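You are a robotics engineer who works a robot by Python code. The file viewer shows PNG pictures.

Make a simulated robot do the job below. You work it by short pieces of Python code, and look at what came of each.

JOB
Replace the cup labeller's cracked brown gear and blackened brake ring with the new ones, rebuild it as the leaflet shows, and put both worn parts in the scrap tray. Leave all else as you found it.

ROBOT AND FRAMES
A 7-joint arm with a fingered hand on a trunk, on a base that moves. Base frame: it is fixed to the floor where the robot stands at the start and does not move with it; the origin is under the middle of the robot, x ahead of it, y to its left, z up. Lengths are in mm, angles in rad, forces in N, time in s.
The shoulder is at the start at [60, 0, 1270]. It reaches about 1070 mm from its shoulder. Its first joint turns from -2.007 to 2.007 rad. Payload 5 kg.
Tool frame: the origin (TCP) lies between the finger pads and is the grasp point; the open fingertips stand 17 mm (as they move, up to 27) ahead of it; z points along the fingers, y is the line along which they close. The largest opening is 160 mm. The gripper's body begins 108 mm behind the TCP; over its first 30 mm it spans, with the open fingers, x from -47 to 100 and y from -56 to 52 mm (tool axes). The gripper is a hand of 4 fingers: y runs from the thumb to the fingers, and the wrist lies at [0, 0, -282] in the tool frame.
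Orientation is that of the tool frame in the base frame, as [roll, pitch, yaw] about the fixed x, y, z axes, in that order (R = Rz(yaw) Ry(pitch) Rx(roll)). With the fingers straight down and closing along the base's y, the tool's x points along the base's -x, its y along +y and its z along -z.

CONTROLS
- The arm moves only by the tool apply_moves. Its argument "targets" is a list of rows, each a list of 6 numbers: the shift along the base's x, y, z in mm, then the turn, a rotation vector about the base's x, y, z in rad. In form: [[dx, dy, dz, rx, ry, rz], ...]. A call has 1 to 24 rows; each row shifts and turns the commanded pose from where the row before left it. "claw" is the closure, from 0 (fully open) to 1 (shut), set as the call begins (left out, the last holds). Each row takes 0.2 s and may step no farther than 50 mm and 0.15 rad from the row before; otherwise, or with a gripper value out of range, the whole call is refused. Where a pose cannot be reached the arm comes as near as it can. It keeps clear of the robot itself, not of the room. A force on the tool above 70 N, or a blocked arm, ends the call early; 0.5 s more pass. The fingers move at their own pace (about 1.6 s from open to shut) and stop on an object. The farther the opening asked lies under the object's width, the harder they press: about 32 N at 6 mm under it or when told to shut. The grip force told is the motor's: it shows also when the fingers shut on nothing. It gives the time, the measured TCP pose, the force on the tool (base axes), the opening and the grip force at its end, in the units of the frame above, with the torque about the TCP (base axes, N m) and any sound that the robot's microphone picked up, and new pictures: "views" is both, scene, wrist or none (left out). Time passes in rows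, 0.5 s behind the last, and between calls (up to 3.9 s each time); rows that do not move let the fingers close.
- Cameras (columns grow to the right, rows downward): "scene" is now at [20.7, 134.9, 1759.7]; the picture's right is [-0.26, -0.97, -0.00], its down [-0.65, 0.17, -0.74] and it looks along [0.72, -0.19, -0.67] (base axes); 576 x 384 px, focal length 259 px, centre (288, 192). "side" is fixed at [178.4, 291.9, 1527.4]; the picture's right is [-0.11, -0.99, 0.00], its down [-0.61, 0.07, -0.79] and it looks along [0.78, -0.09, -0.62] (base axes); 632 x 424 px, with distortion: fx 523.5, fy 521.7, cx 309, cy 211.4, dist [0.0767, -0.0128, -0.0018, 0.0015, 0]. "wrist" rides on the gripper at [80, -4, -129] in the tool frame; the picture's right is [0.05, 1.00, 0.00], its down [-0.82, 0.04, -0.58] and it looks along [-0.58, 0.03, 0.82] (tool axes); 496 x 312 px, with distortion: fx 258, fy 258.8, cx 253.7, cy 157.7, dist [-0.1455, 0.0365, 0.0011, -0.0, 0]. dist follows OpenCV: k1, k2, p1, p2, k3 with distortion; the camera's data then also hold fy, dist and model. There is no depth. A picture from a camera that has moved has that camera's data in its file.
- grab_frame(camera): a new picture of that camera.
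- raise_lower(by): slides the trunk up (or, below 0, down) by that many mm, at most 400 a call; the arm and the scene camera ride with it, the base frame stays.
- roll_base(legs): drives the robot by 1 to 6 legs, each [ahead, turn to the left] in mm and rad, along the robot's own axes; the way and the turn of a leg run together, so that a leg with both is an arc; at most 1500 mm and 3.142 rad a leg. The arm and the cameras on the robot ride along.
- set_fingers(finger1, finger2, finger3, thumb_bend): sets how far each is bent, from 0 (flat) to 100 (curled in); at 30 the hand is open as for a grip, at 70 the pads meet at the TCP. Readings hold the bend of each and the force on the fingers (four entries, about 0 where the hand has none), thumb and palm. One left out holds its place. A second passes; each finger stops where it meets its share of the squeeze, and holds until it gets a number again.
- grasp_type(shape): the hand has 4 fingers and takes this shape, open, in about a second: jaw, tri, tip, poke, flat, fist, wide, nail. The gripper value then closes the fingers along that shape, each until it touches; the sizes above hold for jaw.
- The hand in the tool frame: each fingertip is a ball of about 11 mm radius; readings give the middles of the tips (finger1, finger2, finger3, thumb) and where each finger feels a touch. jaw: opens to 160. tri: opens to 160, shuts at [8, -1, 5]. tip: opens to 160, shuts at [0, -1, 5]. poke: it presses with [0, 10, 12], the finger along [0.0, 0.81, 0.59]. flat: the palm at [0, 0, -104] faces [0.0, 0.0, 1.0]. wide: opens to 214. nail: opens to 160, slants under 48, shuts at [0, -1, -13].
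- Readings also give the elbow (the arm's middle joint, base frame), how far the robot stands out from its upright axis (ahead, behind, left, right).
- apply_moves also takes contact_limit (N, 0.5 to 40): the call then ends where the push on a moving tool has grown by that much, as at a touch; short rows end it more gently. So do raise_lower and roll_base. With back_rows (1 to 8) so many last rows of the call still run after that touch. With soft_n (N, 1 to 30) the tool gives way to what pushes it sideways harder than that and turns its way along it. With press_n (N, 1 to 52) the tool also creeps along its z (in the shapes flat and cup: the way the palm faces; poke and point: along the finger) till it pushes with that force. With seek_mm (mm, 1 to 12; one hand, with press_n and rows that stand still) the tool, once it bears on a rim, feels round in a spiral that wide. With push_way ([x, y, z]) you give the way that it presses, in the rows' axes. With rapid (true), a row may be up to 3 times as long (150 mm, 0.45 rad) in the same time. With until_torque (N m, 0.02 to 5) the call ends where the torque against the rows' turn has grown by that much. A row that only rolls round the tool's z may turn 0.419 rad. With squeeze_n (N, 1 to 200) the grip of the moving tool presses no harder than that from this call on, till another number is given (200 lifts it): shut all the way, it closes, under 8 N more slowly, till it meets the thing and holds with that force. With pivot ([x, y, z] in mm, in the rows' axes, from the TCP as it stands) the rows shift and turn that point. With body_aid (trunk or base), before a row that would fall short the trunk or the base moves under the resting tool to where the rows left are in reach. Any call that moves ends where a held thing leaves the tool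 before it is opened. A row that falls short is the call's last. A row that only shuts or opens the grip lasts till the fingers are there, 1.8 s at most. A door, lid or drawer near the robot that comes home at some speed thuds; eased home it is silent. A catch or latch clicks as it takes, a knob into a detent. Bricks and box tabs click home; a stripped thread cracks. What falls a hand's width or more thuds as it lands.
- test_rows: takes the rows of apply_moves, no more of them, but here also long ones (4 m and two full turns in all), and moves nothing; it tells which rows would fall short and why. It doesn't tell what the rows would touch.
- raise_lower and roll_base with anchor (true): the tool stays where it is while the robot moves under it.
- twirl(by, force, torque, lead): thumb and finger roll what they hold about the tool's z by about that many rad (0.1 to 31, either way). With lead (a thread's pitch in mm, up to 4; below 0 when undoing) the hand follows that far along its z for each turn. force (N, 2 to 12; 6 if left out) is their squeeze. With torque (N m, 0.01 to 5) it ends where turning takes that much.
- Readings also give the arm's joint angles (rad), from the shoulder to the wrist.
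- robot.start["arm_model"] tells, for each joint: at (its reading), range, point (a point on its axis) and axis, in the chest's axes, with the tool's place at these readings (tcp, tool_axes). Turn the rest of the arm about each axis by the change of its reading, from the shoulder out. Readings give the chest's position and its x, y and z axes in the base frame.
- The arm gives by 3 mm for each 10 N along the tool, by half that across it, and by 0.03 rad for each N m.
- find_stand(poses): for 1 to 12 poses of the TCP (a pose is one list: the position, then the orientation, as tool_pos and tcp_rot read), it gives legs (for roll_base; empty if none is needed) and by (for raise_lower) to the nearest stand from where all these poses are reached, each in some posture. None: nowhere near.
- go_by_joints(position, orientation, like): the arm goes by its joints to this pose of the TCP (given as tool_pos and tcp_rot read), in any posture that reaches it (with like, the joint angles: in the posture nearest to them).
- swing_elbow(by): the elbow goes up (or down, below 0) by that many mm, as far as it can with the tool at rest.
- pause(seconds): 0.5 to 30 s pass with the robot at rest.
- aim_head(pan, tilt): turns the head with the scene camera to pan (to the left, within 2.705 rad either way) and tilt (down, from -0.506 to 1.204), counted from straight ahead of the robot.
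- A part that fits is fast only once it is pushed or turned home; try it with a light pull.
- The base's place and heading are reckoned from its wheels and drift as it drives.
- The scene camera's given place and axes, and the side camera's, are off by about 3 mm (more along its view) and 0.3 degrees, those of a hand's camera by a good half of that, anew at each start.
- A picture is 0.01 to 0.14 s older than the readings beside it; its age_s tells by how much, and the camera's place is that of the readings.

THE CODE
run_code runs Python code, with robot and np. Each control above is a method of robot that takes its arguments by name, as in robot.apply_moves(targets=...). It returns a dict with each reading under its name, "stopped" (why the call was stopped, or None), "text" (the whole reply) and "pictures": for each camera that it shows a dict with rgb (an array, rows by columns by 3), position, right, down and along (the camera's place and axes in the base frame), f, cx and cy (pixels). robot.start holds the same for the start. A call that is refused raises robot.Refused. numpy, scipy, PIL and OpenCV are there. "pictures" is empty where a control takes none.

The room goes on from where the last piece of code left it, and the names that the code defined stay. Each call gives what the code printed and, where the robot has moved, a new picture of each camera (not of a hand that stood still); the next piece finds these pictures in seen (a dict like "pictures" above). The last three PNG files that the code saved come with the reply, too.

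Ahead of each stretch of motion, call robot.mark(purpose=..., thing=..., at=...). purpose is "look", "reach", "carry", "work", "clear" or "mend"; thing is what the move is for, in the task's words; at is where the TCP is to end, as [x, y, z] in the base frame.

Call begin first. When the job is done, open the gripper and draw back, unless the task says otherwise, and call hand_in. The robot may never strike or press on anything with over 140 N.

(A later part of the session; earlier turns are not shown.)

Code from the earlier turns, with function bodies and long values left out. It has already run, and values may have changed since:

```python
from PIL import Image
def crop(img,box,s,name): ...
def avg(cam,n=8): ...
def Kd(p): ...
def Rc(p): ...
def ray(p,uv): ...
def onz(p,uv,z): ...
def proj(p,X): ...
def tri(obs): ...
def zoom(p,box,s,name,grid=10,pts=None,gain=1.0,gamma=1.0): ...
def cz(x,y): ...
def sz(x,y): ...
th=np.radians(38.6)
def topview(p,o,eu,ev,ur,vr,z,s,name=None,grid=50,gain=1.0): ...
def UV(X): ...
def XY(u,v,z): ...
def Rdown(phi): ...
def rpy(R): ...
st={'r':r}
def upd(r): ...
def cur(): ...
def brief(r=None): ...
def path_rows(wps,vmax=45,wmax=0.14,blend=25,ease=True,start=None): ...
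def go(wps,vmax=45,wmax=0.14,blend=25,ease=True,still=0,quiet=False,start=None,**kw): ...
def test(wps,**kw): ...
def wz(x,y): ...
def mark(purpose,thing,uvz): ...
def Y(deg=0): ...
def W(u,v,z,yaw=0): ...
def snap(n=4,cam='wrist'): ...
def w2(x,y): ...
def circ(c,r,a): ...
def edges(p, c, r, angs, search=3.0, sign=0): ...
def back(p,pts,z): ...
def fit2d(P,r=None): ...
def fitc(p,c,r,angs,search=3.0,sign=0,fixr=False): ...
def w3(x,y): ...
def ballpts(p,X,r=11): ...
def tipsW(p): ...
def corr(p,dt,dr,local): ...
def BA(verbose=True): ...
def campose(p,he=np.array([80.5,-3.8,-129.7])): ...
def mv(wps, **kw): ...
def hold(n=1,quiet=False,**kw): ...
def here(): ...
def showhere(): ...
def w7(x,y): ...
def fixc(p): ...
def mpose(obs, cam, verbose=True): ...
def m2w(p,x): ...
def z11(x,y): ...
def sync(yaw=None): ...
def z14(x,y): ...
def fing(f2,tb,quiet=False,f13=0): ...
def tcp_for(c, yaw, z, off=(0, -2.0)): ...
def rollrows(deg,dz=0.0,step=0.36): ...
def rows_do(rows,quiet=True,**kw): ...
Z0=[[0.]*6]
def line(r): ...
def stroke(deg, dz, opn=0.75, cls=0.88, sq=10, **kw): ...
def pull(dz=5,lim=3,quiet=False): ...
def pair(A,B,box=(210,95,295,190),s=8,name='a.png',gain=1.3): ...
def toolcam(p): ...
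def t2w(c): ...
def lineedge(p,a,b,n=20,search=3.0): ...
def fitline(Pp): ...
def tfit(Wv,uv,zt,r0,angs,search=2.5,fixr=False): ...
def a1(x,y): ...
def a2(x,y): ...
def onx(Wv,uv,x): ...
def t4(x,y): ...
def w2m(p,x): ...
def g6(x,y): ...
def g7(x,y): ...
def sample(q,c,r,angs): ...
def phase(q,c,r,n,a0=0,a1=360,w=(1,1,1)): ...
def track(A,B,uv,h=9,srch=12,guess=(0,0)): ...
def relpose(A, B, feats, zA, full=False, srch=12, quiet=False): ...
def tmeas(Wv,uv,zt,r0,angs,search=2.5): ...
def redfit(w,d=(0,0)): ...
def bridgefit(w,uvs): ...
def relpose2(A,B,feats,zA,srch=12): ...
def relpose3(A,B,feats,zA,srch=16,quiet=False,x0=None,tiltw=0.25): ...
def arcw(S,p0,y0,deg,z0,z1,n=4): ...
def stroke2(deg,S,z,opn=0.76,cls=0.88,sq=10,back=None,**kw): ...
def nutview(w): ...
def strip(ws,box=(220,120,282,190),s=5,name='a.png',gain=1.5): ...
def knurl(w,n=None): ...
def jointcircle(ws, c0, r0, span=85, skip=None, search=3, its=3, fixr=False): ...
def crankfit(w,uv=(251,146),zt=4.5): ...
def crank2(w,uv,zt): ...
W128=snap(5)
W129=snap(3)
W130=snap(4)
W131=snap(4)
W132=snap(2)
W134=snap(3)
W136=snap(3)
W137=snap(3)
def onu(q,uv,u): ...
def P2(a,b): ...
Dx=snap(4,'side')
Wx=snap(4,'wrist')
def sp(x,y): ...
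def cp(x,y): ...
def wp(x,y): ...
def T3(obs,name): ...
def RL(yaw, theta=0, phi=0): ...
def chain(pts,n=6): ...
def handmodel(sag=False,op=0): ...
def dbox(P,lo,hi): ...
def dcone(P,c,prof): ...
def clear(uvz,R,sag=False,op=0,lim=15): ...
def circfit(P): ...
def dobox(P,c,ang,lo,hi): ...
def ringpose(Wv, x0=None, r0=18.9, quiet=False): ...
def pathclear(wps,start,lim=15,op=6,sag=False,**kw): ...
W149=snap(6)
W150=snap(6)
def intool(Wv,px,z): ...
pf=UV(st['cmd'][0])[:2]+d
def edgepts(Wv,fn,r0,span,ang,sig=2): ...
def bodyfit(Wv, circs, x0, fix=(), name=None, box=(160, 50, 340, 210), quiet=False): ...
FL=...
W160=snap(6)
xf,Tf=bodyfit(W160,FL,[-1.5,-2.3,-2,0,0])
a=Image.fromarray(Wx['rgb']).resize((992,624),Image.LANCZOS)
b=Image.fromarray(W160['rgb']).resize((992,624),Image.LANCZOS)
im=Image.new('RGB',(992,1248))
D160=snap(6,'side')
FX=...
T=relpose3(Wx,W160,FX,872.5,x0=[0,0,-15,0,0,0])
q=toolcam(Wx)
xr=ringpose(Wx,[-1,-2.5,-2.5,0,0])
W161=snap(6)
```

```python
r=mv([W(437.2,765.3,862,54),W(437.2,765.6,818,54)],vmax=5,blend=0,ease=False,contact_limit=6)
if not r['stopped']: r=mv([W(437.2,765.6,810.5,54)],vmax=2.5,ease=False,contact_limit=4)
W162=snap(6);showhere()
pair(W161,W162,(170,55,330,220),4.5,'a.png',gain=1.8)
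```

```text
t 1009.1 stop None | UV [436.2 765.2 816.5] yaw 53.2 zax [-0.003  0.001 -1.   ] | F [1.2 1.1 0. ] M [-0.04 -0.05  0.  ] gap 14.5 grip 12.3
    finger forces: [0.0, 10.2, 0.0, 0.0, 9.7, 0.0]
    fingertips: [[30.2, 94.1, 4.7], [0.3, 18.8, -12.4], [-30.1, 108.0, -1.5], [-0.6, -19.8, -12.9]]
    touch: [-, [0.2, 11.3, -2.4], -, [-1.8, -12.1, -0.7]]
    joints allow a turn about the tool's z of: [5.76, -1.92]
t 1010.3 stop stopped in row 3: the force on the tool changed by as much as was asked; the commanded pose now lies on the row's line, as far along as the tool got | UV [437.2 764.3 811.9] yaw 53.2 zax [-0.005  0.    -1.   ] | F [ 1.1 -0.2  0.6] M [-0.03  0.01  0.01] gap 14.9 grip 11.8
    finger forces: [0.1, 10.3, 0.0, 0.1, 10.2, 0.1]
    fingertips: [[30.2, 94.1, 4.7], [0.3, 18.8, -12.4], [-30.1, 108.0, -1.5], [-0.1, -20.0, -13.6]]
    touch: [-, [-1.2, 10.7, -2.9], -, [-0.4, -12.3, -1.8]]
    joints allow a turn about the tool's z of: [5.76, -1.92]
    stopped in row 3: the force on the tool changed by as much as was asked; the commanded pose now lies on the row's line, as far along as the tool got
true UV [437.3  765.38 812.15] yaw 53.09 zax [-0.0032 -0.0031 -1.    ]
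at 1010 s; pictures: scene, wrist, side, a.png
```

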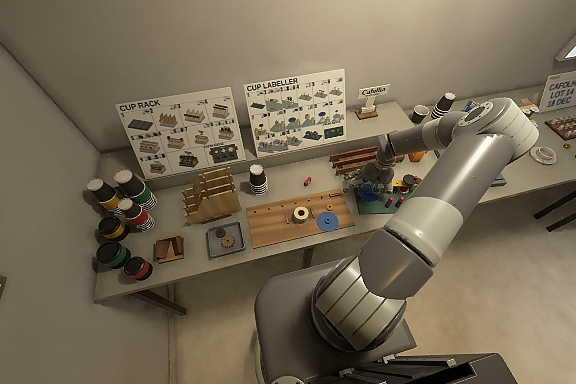

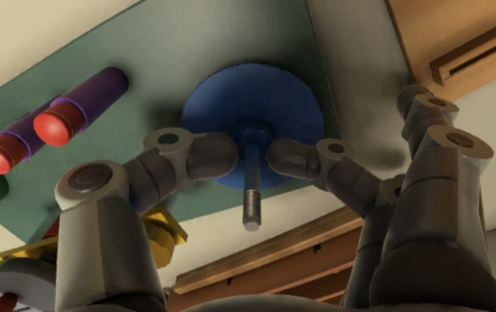

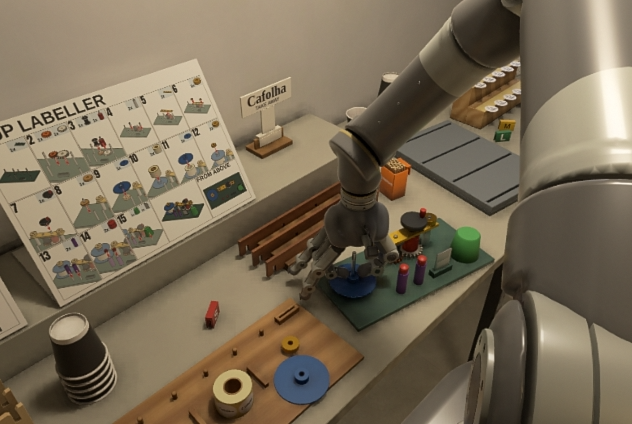

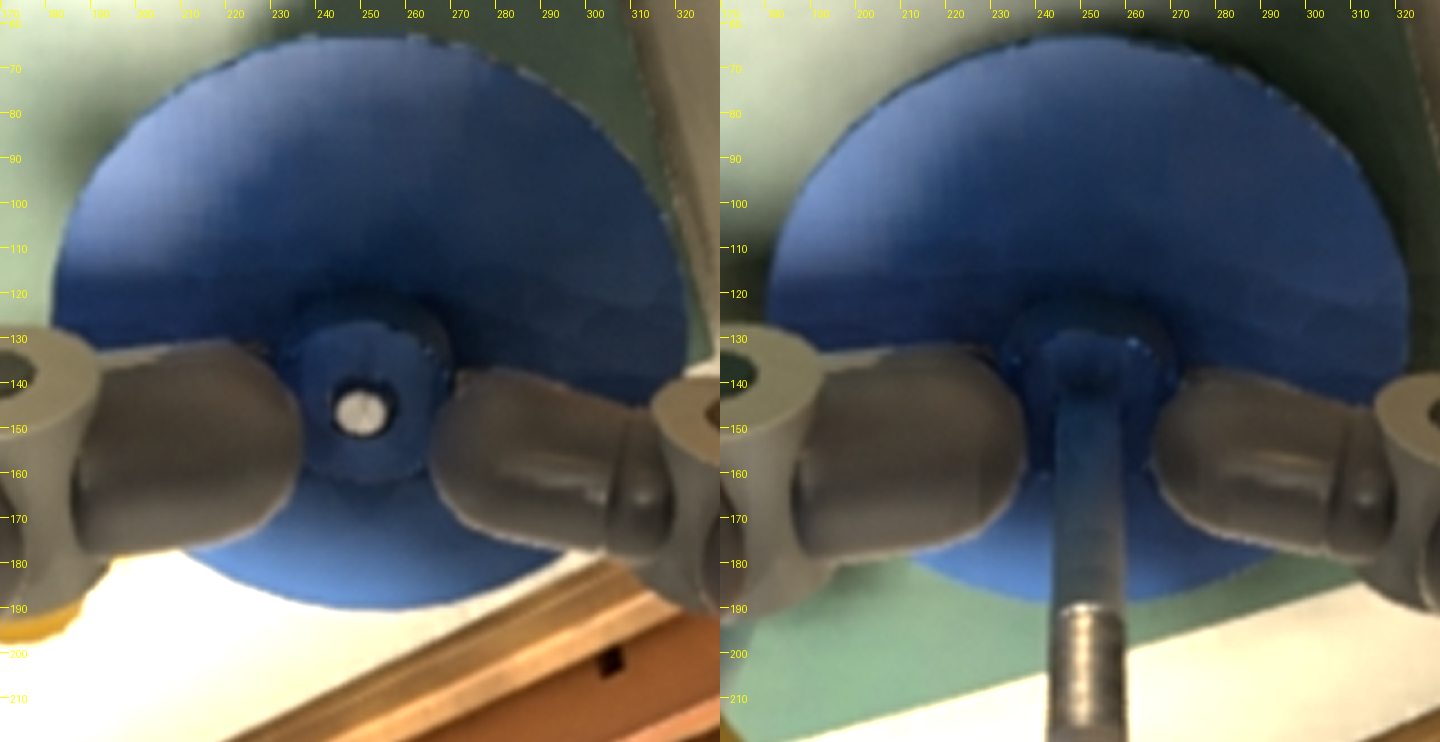

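```python
for k_ in range(128,138):
    Wv=globals()['W%d'%k_];p_,R_=campose(Wv);print(k_,UV(p_).round(1),round(float(np.degrees(np.arctan2(R_[1,1],R_[0,1])-th))),Wv['tips'][[1,3]].tolist())
strip([W128,W129,W130,W131],box=(160,60,340,220),s=2.2,name='a.png',gain=1.4)
strip([W132,W134,W136,W137],box=(160,60,340,220),s=2.2,name='b.png',gain=1.4)
D162=snap(6,'side');zoom(D162,(170,290,380,424),6,'c.png',gain=1.3)
```

```text
128 [438.9 765.6 853.7] -46 [[0.8, 47.9, 6.8], [-0.1, -48.9, 3.9]]
129 [436.2 767.  826.3] -46 [[0.6, 45.0, 4.1], [-0.3, -47.0, 2.0]]
130 [436.4 767.1 825.9] -46 [[0.6, 33.0, -7.9], [-0.3, -35.2, -10.1]]
131 [436.9 765.7 845.1] -46 [[-0.1, 32.2, -8.6], [-0.2, -35.5, -10.9]]
132 [303.6 693.9 821.7] -1 [[0.2, 32.9, -10.0], [-0.2, -35.5, -10.9]]
133 [305.1 695.7 810. ] -1 [[0.2, 32.9, -10.0], [-0.6, -36.8, -12.5]]
134 [310.8 729.2 817.7] -1 [[-0.5, 33.4, -10.7], [-0.5, -38.2, -12.1]]
135 [313.1 727.6 849.2] -1 [[-0.5, 33.4, -10.7], [-0.5, -38.2, -12.1]]
136 [121.8 735.8 803. ] -1 [[0.1, 32.7, -9.6], [-0.2, -37.0, -12.1]]
137 [121.8 735.6 802.9] -1 [[0.9, 41.6, -0.1], [-0.5, -43.8, -1.7]]
at 1010 s; pictures: a.png, b.png, c.png
```

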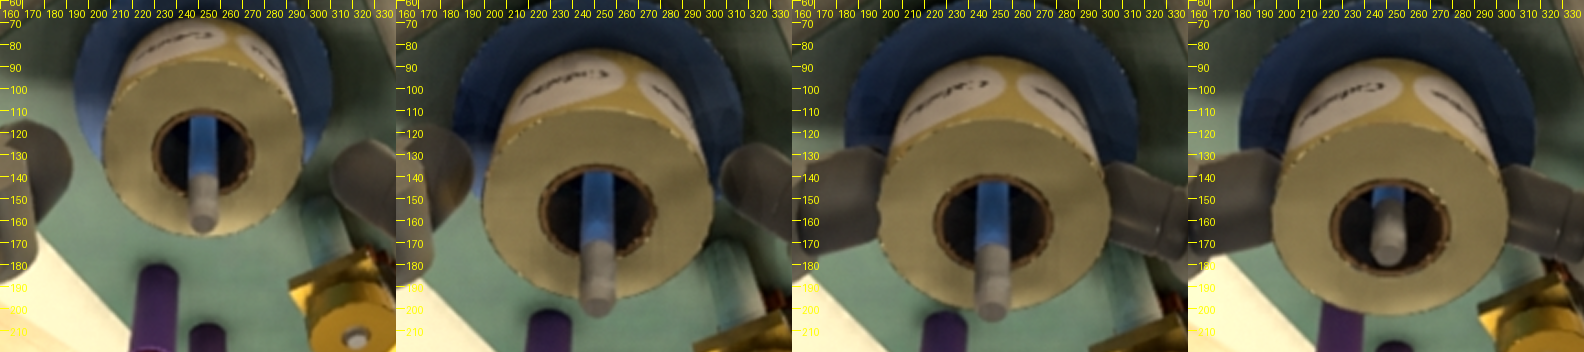

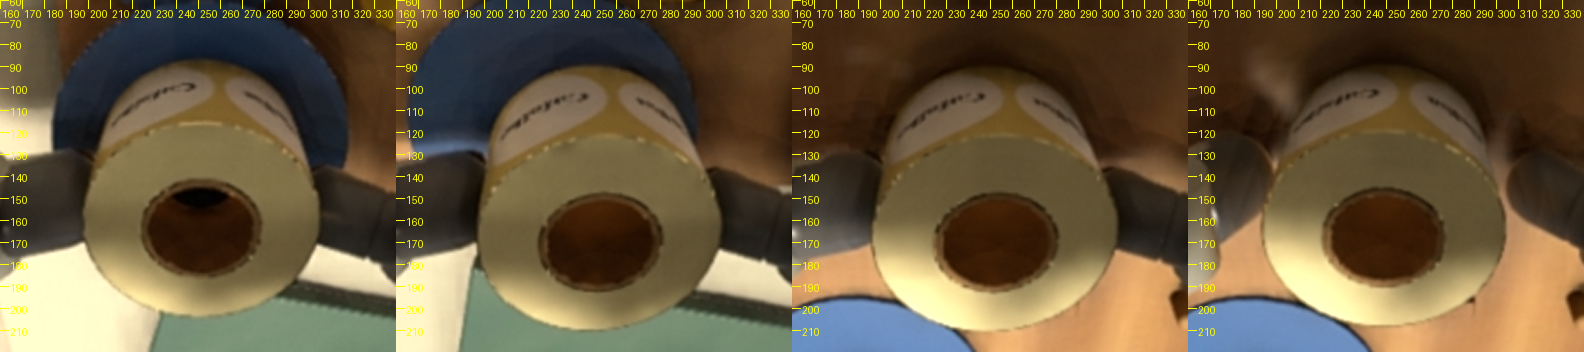

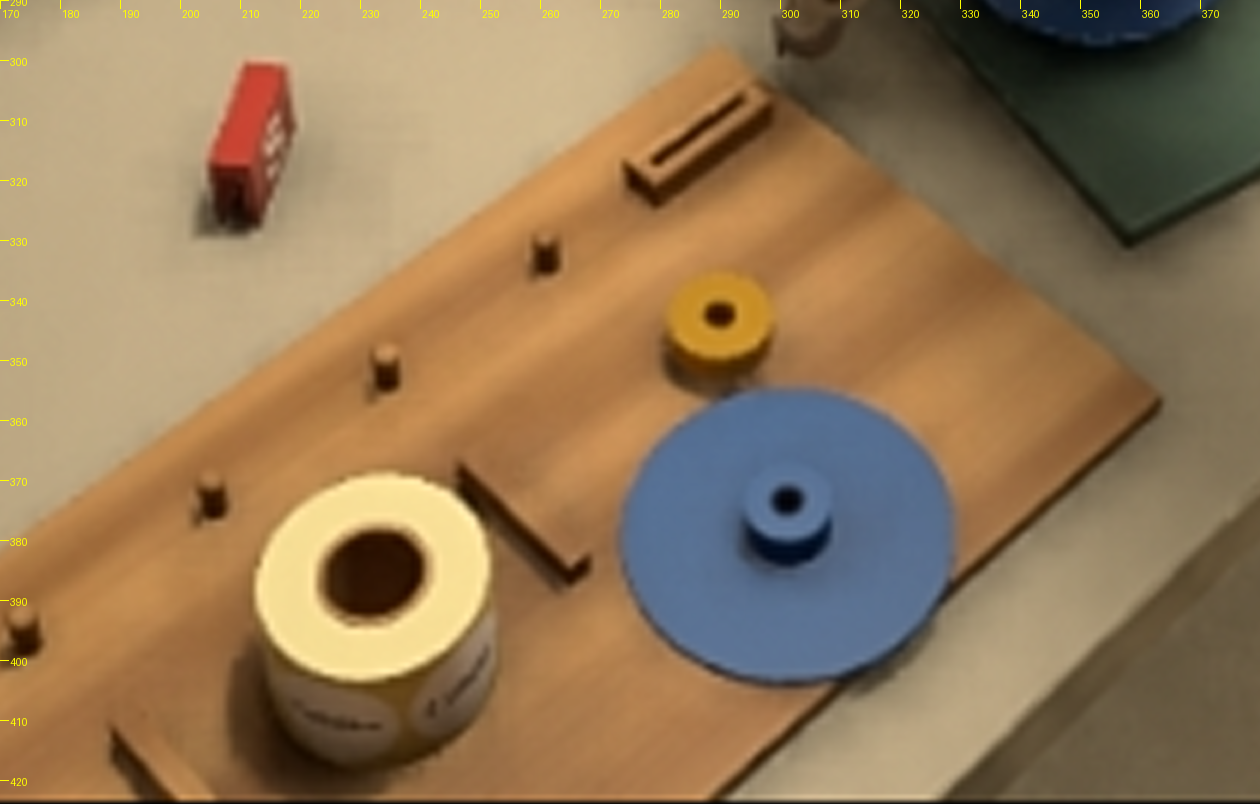

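```python
dd=np.array([311.7,713.8])-UV(onz(Dx,(651/2,664/2),800))[:2];print('side bias',dd)
def dp(x,y): return (170+x/6,290+y/6)
print('roll',(UV(onz(D162,dp(372,573),827))[:2]+dd).round(1),'upper',(UV(onz(D162,dp(787,499),800))[:2]+dd).round(1),'nut',(UV(onz(D162,dp(719,314),799))[:2]+dd).round(1))
print('pegs',[(UV(onz(D162,dp(*u),787))[:2]+dd).round(0) for u in ((546,268),(386,385),(212,510),(25,645))])
print('old roll',intool(W137,(247.5,168),827)[1].round(1),(UV(onz(Dx,(460/2,771/2),827))[:2]+dd).round(1))
st['cmd']=W(437.2,765.5,812,54)
mark('clear','lower flange',(437.2,765.5,895))
r=hold(2,claw=0.78,quiet=True)
W163=snap(4)
r=mv([W(437.2,765.5,850,54)],vmax=25,quiet=True)
W164=snap(6)
zoom(W164,(170,30,330,190),6,'a.png',gain=1.6)
D164=snap(6,'side');zoom(D164,(320,235,395,310),11,'b.png',gain=1.5)
```

```text
side bias [-8.05976496 -5.44004212]
roll [122.  729.3] upper [224.  684.3] nut [253.2 742. ]
pegs [array([235., 797.]), array([176., 798.]), array([118., 799.]), array([ 60., 800.])]
old roll [122.8 732.1 827. ] [119.9 731.4]
at 1013 s; pictures: scene, wrist, side, a.png, b.png
```

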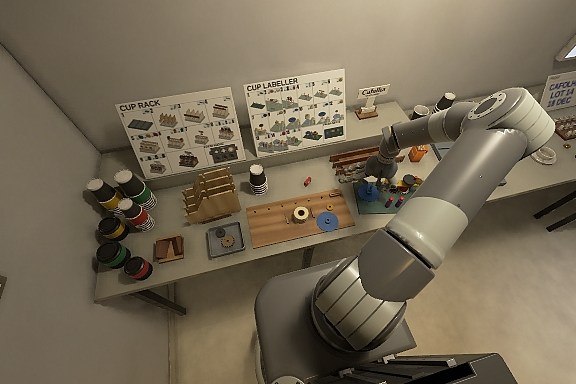

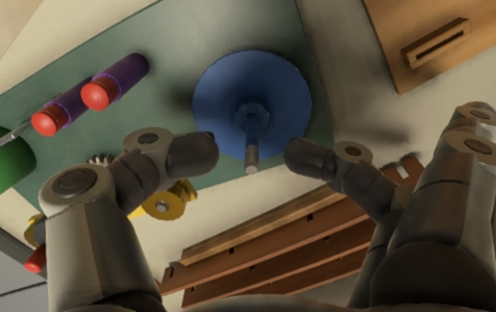

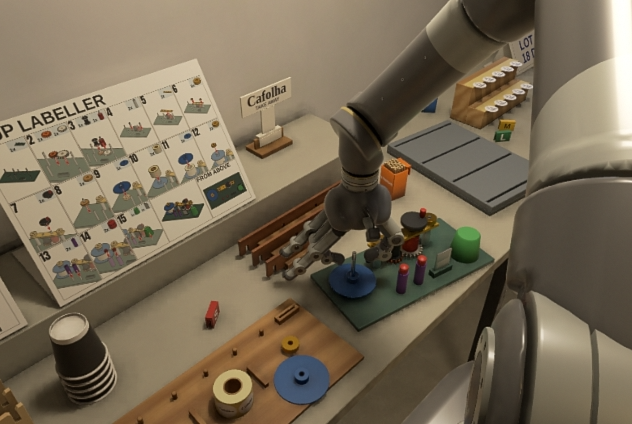

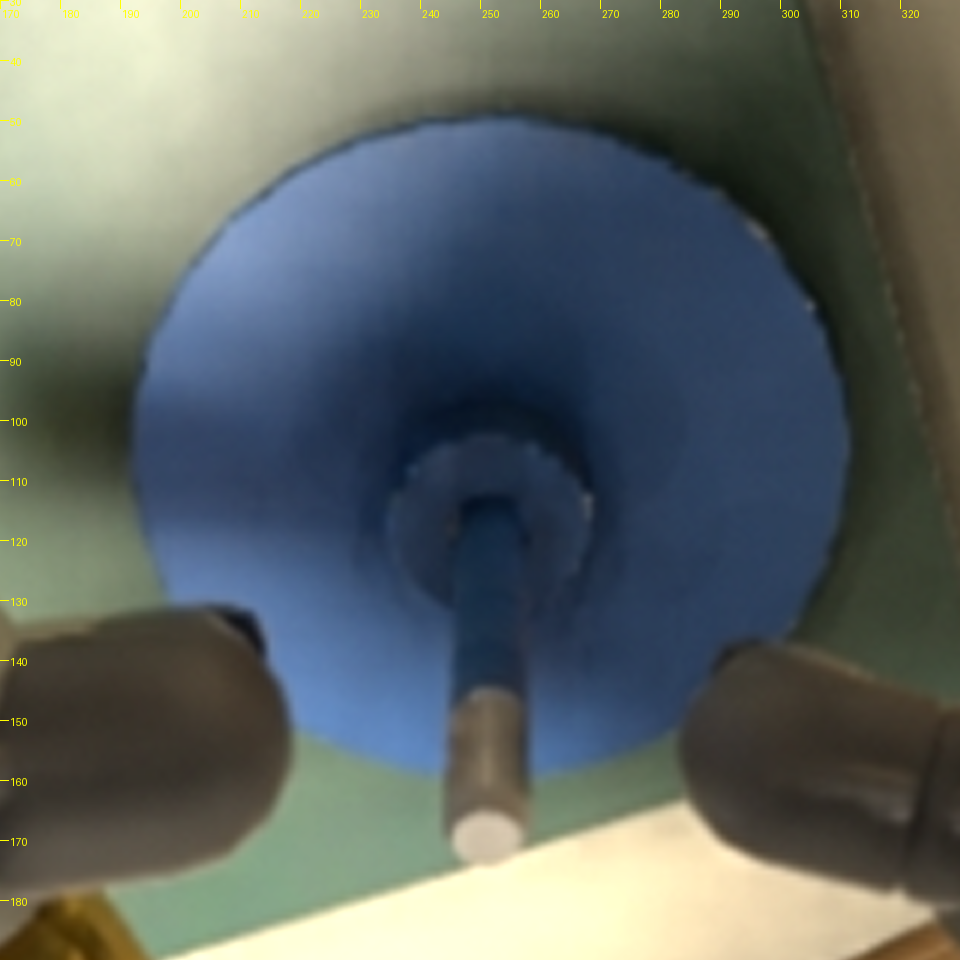

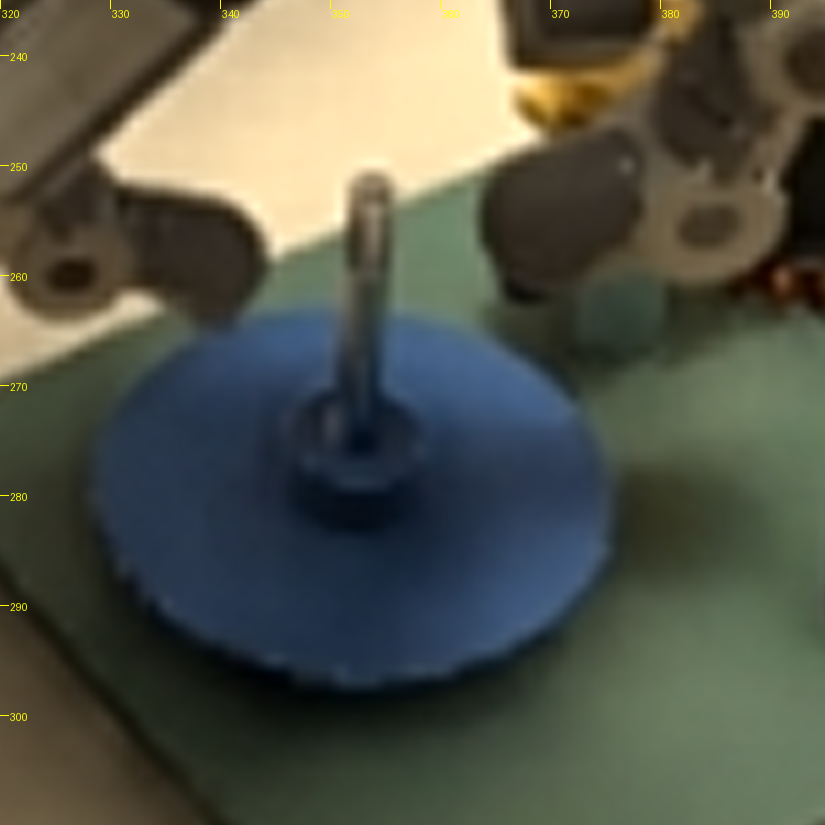

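```python
mark('reach','label roll',(123,731,817))
r=mv([W(437.2,765.5,900,54),W(150,734,885,45),W(123,730.5,850,44)],vmax=45,blend=20,claw=0.585)
W165=snap(6);showhere()
RO=[(29.5,0,np.r_[np.arange(-60,61,5.),np.arange(100,261,5.)],2.5),(12.7,0,np.arange(0,360,8.),1.0)]
w=fixc(W165)
for z in (825,827,829):
    c,r_,res,e=fitc(w,np.array([125,730,z]),29.5,np.arange(0,360,6.),4);print(c.round(2),round(r_,2),round(res,2))
zoom(W165,(160,40,340,200),6,'a.png',gain=1.3,pts=proj(w,[XY(c[0]+r_*np.cos(a),c[1]+r_*np.sin(a),c[2]) for a in np.arange(0,6.28,.2)]))
```

```text
t 1015.7 stop None | UV [123.5 730.8 851.9] yaw 43.1 zax [-0.007  0.004 -1.   ] | F [ 0.3 -0.4  0.3] M [0.03 0.05 0.  ] gap 66.4 grip 0.1
    finger forces: [0.0, 0.0, 0.0, 0.0, 0.1, 0.1]
    fingertips: [[30.4, 123.1, -12.9], [0.3, 44.3, 1.8], [-30.3, 122.5, -12.2], [0.4, -44.8, 0.2]]
    joints allow a turn about the tool's z of: [5.236, -3.142]
true UV [121.94 730.14 849.73] yaw 43.15 zax [-0.0089 -0.0048 -0.9999]
[125.45 729.63 825.  ] 29.06 0.28
[124.71 728.9  827.  ] 28.68 0.29
[123.97 728.16 829.  ] 28.3 0.28
at 1016 s; pictures: scene, wrist, side, a.png
```

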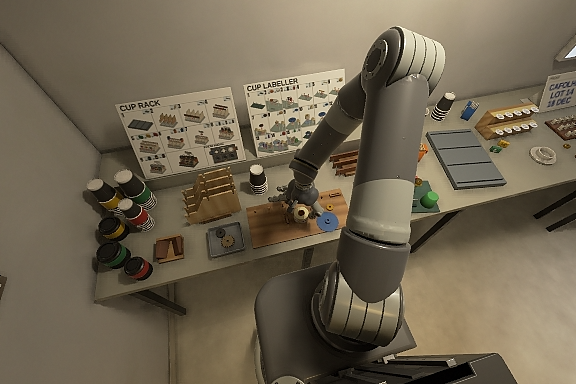

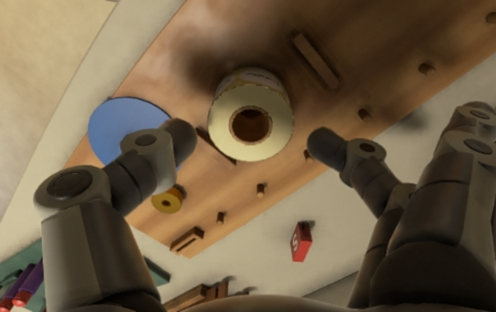

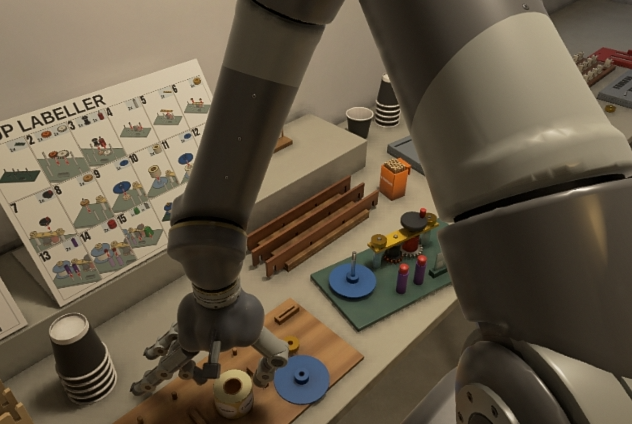

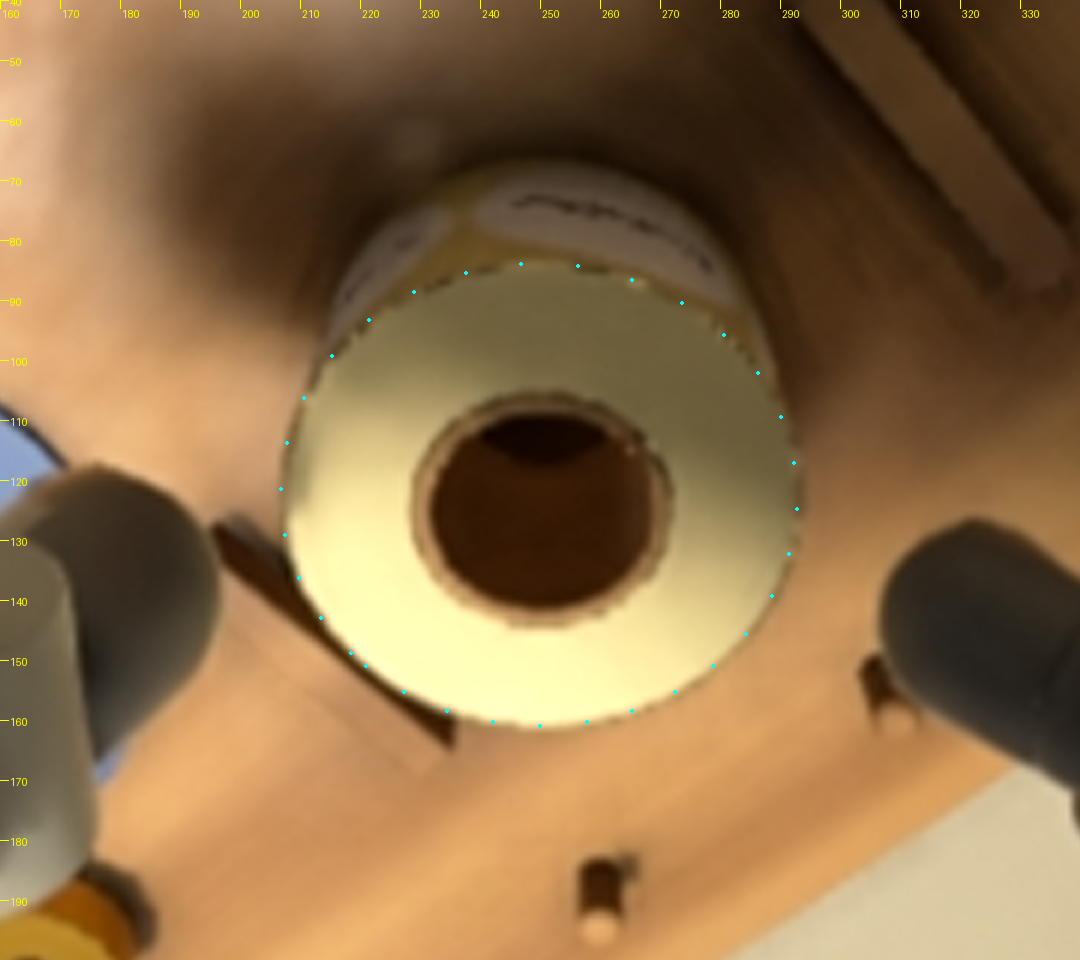

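```python
for Wv,c0 in ((W137,(123,732)),(W165,(125,730))):
    for z in (821,823,825):
        c,r_,res,e=fitc(fixc(Wv),np.array([c0[0],c0[1],z]),29.5,np.arange(0,360,6.),4);print(c.round(2),round(r_,2),round(res,2))
for Wv in (W128,W129):
    for z in (837.5,839.5,841.5):
        c,r_,res,e=fitc(fixc(Wv),np.array([439,764,z]),29.5,np.arange(0,360,6.),4);print(c.round(2),round(r_,2),round(res,2))
c,r_,res,e=fitc(fixc(W165),np.array([125,730,823.5]),29.5,np.arange(0,360,6.),4)
p_,R_=campose(W165);t_=R_.T@(XY(*c)-p_);print('tool',t_.round(2))
d=UV(R_@np.array([t_[0]+1.3+0.0089*0,t_[1]+1.6,0]))[:2]+np.array([-0.0089,-0.0048])*(t_[2]+10);print(d)
pr_=UV(st['cmd'][0])[:2]+d
r=mv([W(pr_[0],pr_[1],838,44),W(pr_[0],pr_[1],814,44)],vmax=12,blend=3)
W166=snap(6);showhere()
c,r_,res,e=fitc(fixc(W166),np.array([125,730,823.5]),29.5,np.arange(0,360,6.),4);p_,R_=campose(W166);print(r_,(R_.T@(XY(*c)-p_)).round(2))
pair(W129,W166,(160,60,340,220),4,'a.png',gain=1.3)
```

```text
[123.54 731.3  821.  ] 29.94 0.6
[125.65 732.71 823.  ] 29.96 0.3
[124.24 732.68 825.  ] 29.35 0.32
[126.94 731.1  821.  ] 29.8 0.31
[126.19 730.36 823.  ] 29.44 0.29
[125.45 729.63 825.  ] 29.06 0.28
[438.09 764.17 837.5 ] 29.9 0.25
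[437.3  764.92 839.5 ] 29.49 0.26
[436.56 765.62 841.5 ] 28.99 0.27
[437.25 763.53 837.5 ] 29.57 0.41
[436.36 764.42 839.5 ] 29.01 0.4
[435.71 765.14 841.5 ] 28.68 0.2
tool [-3.25 -2.82 26.19]
[1.93377567 0.27455678]
t 1017.1 stop None | UV [124.8 731.2 814.5] yaw 43.2 zax [-0.008  0.005 -1.   ] | F [ 0.   0.  -0.1] M [ 0.02  0.04 -0.03] gap 66.4 grip 0.1
    finger forces: [0.0, 0.0, 0.0, 0.1, 0.0, 0.0]
    fingertips: [[30.4, 123.1, -12.9], [0.3, 44.3, 1.8], [-30.3, 122.5, -12.2], [0.4, -44.8, 0.2]]
    joints allow a turn about the tool's z of: [5.236, -3.142]
true UV [124.79 729.25 814.18] yaw 43.2 zax [-0.0108 -0.0055 -0.9999]
29.708817997177672 [-2.16 -1.83 -9.35]
at 1017 s; pictures: scene, wrist, side, a.png
```

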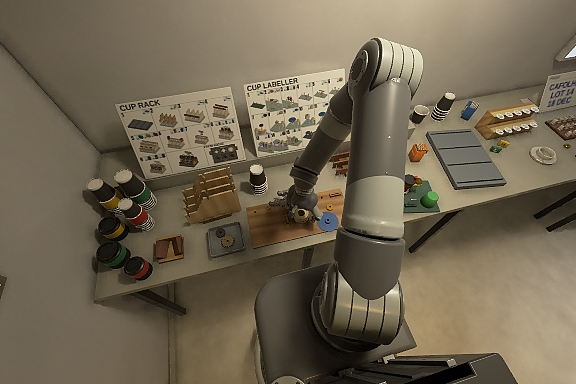

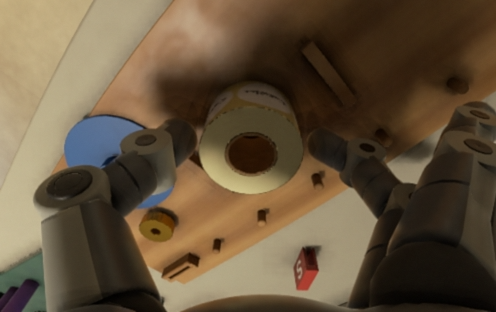

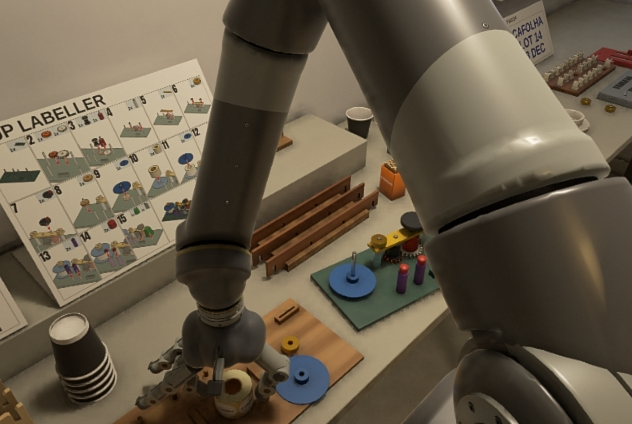

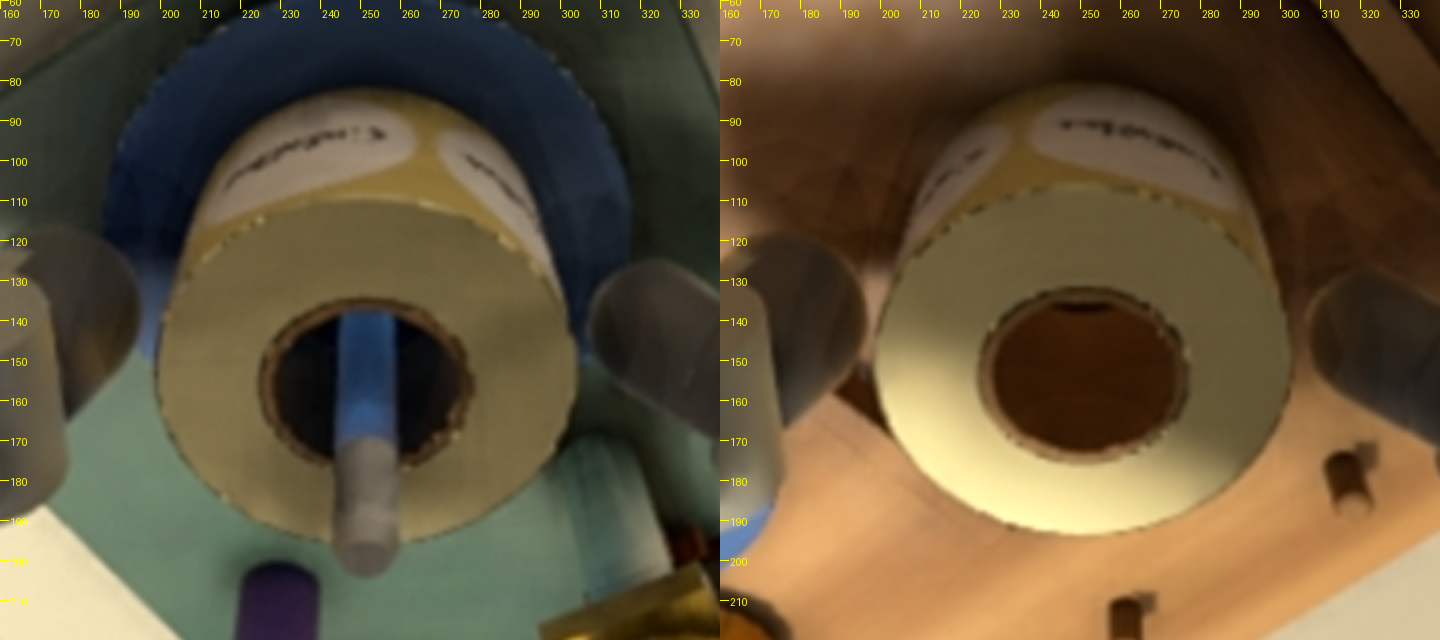

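```python
r=rows_do([[0,0,-2,0,0,0]]+Z0*3,quiet=False,claw=0.72,squeeze_n=12)
W167=snap(4)
mark('carry','label roll',(437,765.5,825))
r=mv([W(pr_[0],pr_[1],850,44)],vmax=12,ease=True)
W168=snap(6);showhere()
RO=[(29.5,0,np.r_[np.arange(-60,61,5.),np.arange(105,256,5.)],2.5),(12.7,0,np.arange(0,360,8.),0.8),(29.5,37,np.arange(-45,46,3.),2.5)]
for k_,z_ in (('W166',-10),('W167',-16),('W168',-16)):
    print(k_,end=' ');xr,Tr=bodyfit(globals()[k_],RO,[-2,-1.8,z_,0,0],name='a.png' if k_=='W168' else None,box=(160,60,340,220));print('    bottom',Tr((0,0,37)).round(2))
```

```text
t 1018.4 stop None | UV [123.8 729.8 812.1] yaw 43.2 zax [-0.007  0.005 -1.   ] | F [-0.9 -0.3 -0.1] M [ 0.03 -0.02  0.03] gap 57.2 grip 11.7
    mean force: [0.18, -0.14, 0.0]
    finger forces: [0.0, 9.3, 0.0, 0.0, 9.4, 0.0]
    fingertips: [[29.9, 108.5, -1.8], [-0.5, 34.6, -5.1], [-29.8, 107.4, -2.1], [0.3, -39.6, -6.5]]
    touch: [-, [0.7, 27.3, -5.0], -, [0.0, -30.3, -5.2]]
    joints allow a turn about the tool's z of: [5.236, -3.142]
t 1019.9 stop None | UV [123.6 730.6 850.3] yaw 43.2 zax [-0.007  0.005 -1.   ] | F [-0.3  0.5 -1.3] M [ 0.   -0.04  0.02] gap 56.2 grip 11.7
    finger forces: [0.0, 9.5, 0.1, 0.0, 9.4, 0.1]
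    fingertips: [[29.9, 94.1, 3.4], [-0.5, 34.6, -5.1], [-29.8, 94.6, 3.8], [0.3, -39.6, -6.5]]
    touch: [-, [-0.4, 26.9, -5.9], -, [-0.3, -29.8, -6.3]]
    joints allow a turn about the tool's z of: [5.236, -3.142]
true UV [125.38 729.65 849.46] yaw 43.1 zax [-0.009  -0.0041 -1.    ]
W166 pose [ -2.07  -1.64 -10.35  -0.55   1.06] res 0.53
    bottom [-1.72 -2.32 26.65]
W167 pose [ -2.01  -2.22 -15.26  -1.13   2.48] res 0.53
    bottom [-1.28 -3.82 21.7 ]
W168 pose [ -1.35  -2.42 -17.01  -0.61   2.13] res 0.48
    bottom [-0.96 -3.8  19.96]
at 1020 s; pictures: scene, wrist, side, a.png
```

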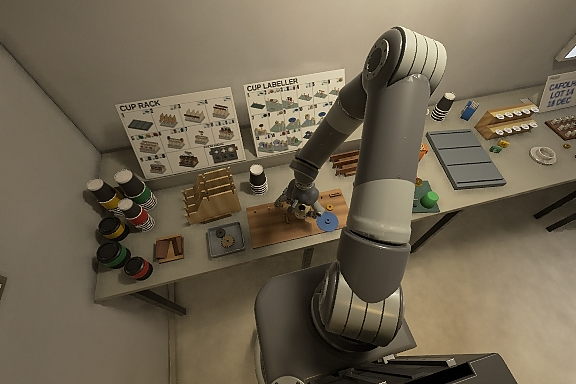

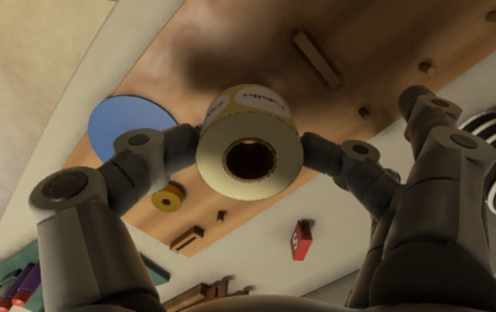

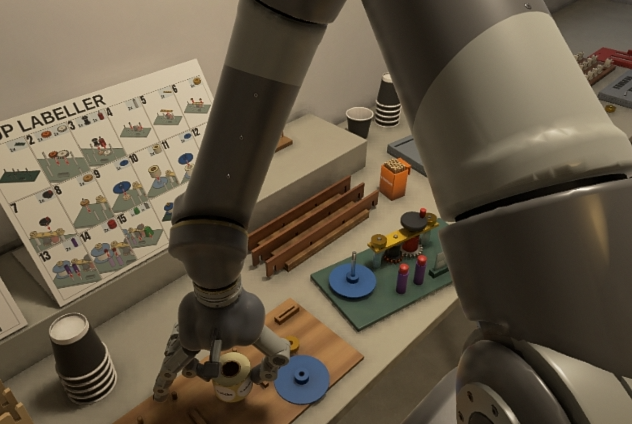

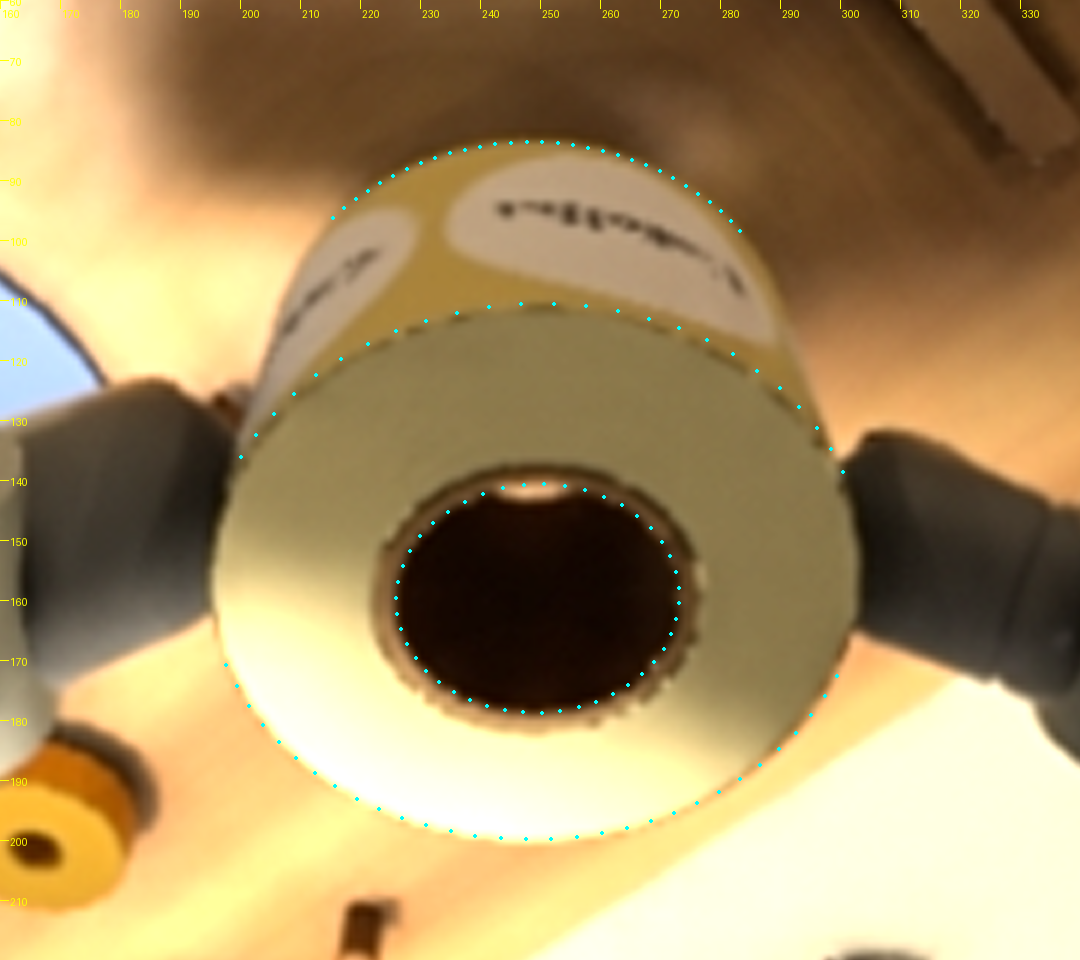

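```python
RR=RL(54,0,1.0)
r=mv([W(170,736,905,46),W(436,765.9,914,RR),W(436,765.9,875,RR)],vmax=42,blend=18,quiet=True)
r=mv([W(436,765.9,838,RR)],vmax=14)
W169=snap(6);showhere()
xr,Tr=bodyfit(W169,RO,[-1.4,-2.4,-17,0,1],name='a.png',box=(160,40,340,220));print('roll bottom',Tr((0,0,37)).round(2))
DI=[(44.5,11,np.arange(-70,71,3.),3)]
D169=snap(6,'side');zoom(D169,(320,235,395,310),11,'b.png',gain=1.5)
```

```text
t 1023.3 stop None | UV [436.7 764.6 839.6] yaw 53.3 zax [-0.008  0.021 -1.   ] | F [-0.1 -0.7 -0.6] M [ 0.01 -0.01 -0.03] gap 54.1 grip 12.0
    finger forces: [0.0, 10.0, 0.0, 0.1, 10.0, 0.0]
    fingertips: [[29.6, 93.3, 3.8], [-0.3, 34.7, -8.2], [-29.8, 94.6, 3.8], [-0.5, -41.2, -7.2]]
    touch: [-, [-0.4, 25.9, -8.0], -, [0.2, -30.9, -7.2]]
    joints allow a turn about the tool's z of: [5.76, -1.92]
true UV [436.25 764.18 837.1 ] yaw 53.11 zax [-0.0213  0.0066 -0.9998]
pose [  0.3   -2.94 -19.98   2.27   1.43] res 0.58
roll bottom [-1.16 -3.87 16.98]
at 1023 s; pictures: scene, wrist, side, a.png, b.png
```

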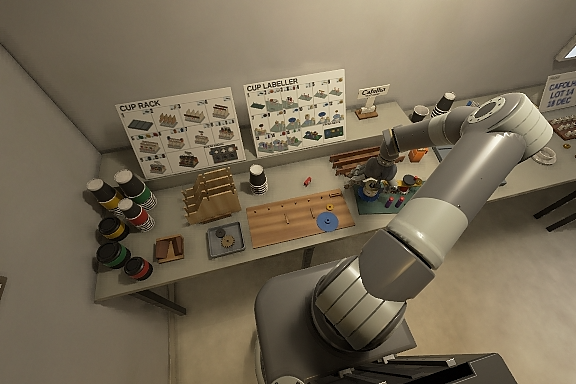

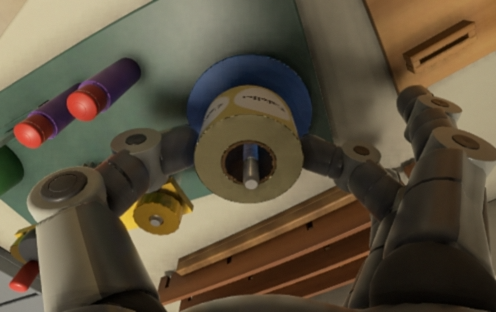

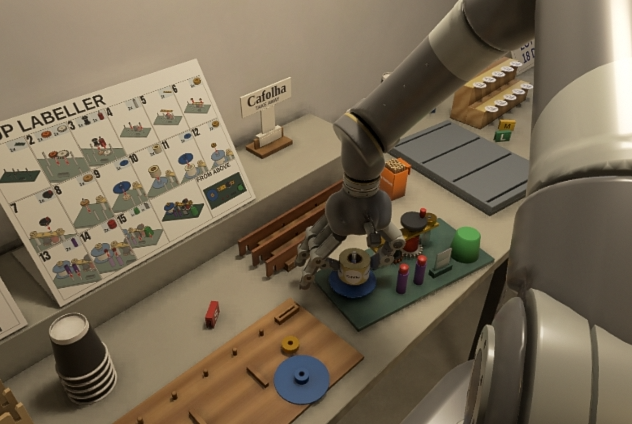

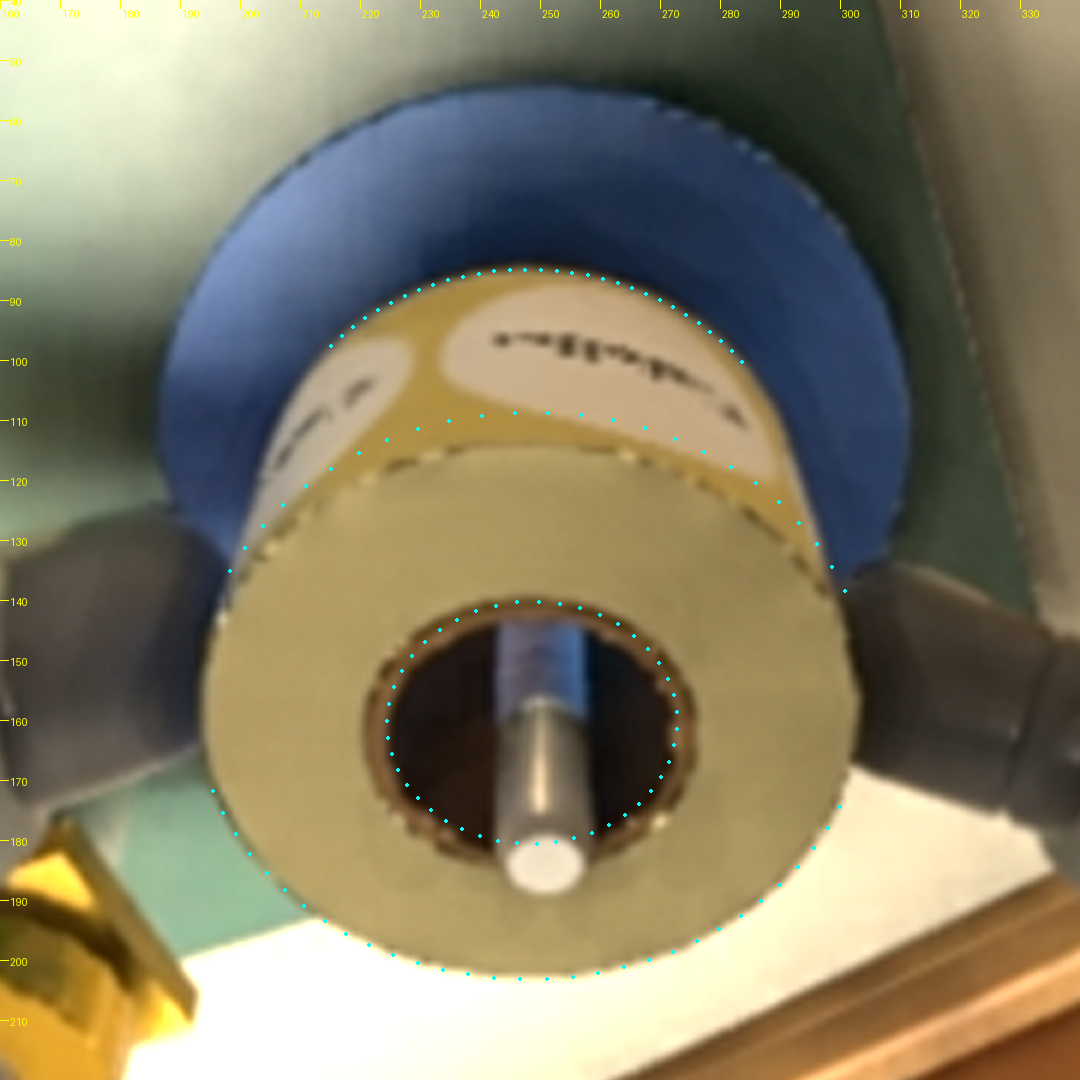

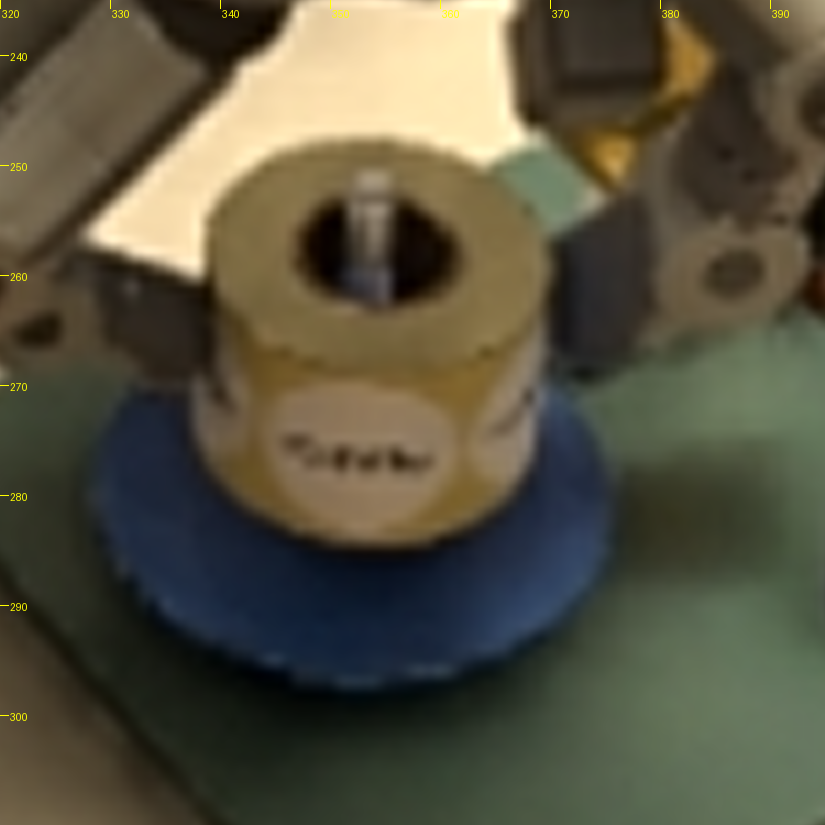

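```python
RO=[(29.5,0,np.r_[np.arange(-55,56,5.),np.arange(105,256,5.)],1.0),(12.7,0,np.r_[np.arange(20,160,8.),np.arange(200,341,8.)],0.7),(29.5,37,np.arange(-45,46,3.),1.5)]
def spool(Wv,x0,name=None):
    xr,Tr=bodyfit(Wv,RO,x0,name=name,box=(160,40,340,220));p_,R_=campose(Wv)
    b=UV(p_+R_@Tr((0,0,37)));t=UV(p_+R_@Tr((0,0,0)))
    c,r_,res,e=fitc(fixc(Wv),np.array([b[0],b[1],802.3]),44.5,np.arange(-68,69,3.)+180+np.degrees(np.arctan2(R_[1,1],R_[0,1])-th),3.5,fixr=True)
    print('  roll top',t.round(2),'bottom',b.round(2),'flange',c.round(2),round(res,2),'flange-bottom in tool',(R_.T@XY(*(np.r_[c[:2]-b[:2],0]))).round(2))
    return t,b,c
spool(W128,[-1,-1,14,0,0]);spool(W129,[-1.5,-1.8,-12,0,0]);spool(W169,[-2.2,-3,-18.5,0,1.5],'a.png')
c,r_,res,e=fitc(fixc(W164),np.array([439,764.5,802.3]),44.5,np.arange(-68,69,3.)+233,3.5,fixr=True);print(c,res)
c,r_,res,e=fitc(fixc(W164),np.array([439,764.5,813.3]),11.9,np.arange(-100,101,6.)+233,1.5,fixr=True);print(c,res)
```

```text
pose [-1.07 -1.4  15.24 -1.53  0.12] res 0.35
  roll top [438.53 763.92 838.44] bottom [437.6  764.8  801.47] flange [437.27 765.26 802.3 ] 0.18 flange-bottom in tool [0.57 0.09 0.  ]
pose [ -1.6   -1.75 -13.21  -0.28  -0.32] res 0.45
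  roll top [436.1  764.57 839.46] bottom [435.96 765.03 802.46] flange [435.53 765.14 802.3 ] 0.15 flange-bottom in tool [ 0.38 -0.23  0.  ]
pose [ -1.66  -2.95 -19.74  -1.49   1.58] res 0.34
  roll top [440.03 763.6  856.76] bottom [439.48 762.46 819.78] flange [439.32 763.98 802.3 ] 0.35 flange-bottom in tool [-1.13  1.04  0.01]
[439.92095219 764.26353327 802.3       ] 0.15921947574180706
[440.40986903 764.18655299 813.3       ] 0.20734002346692026
at 1023 s; pictures: a.png
```

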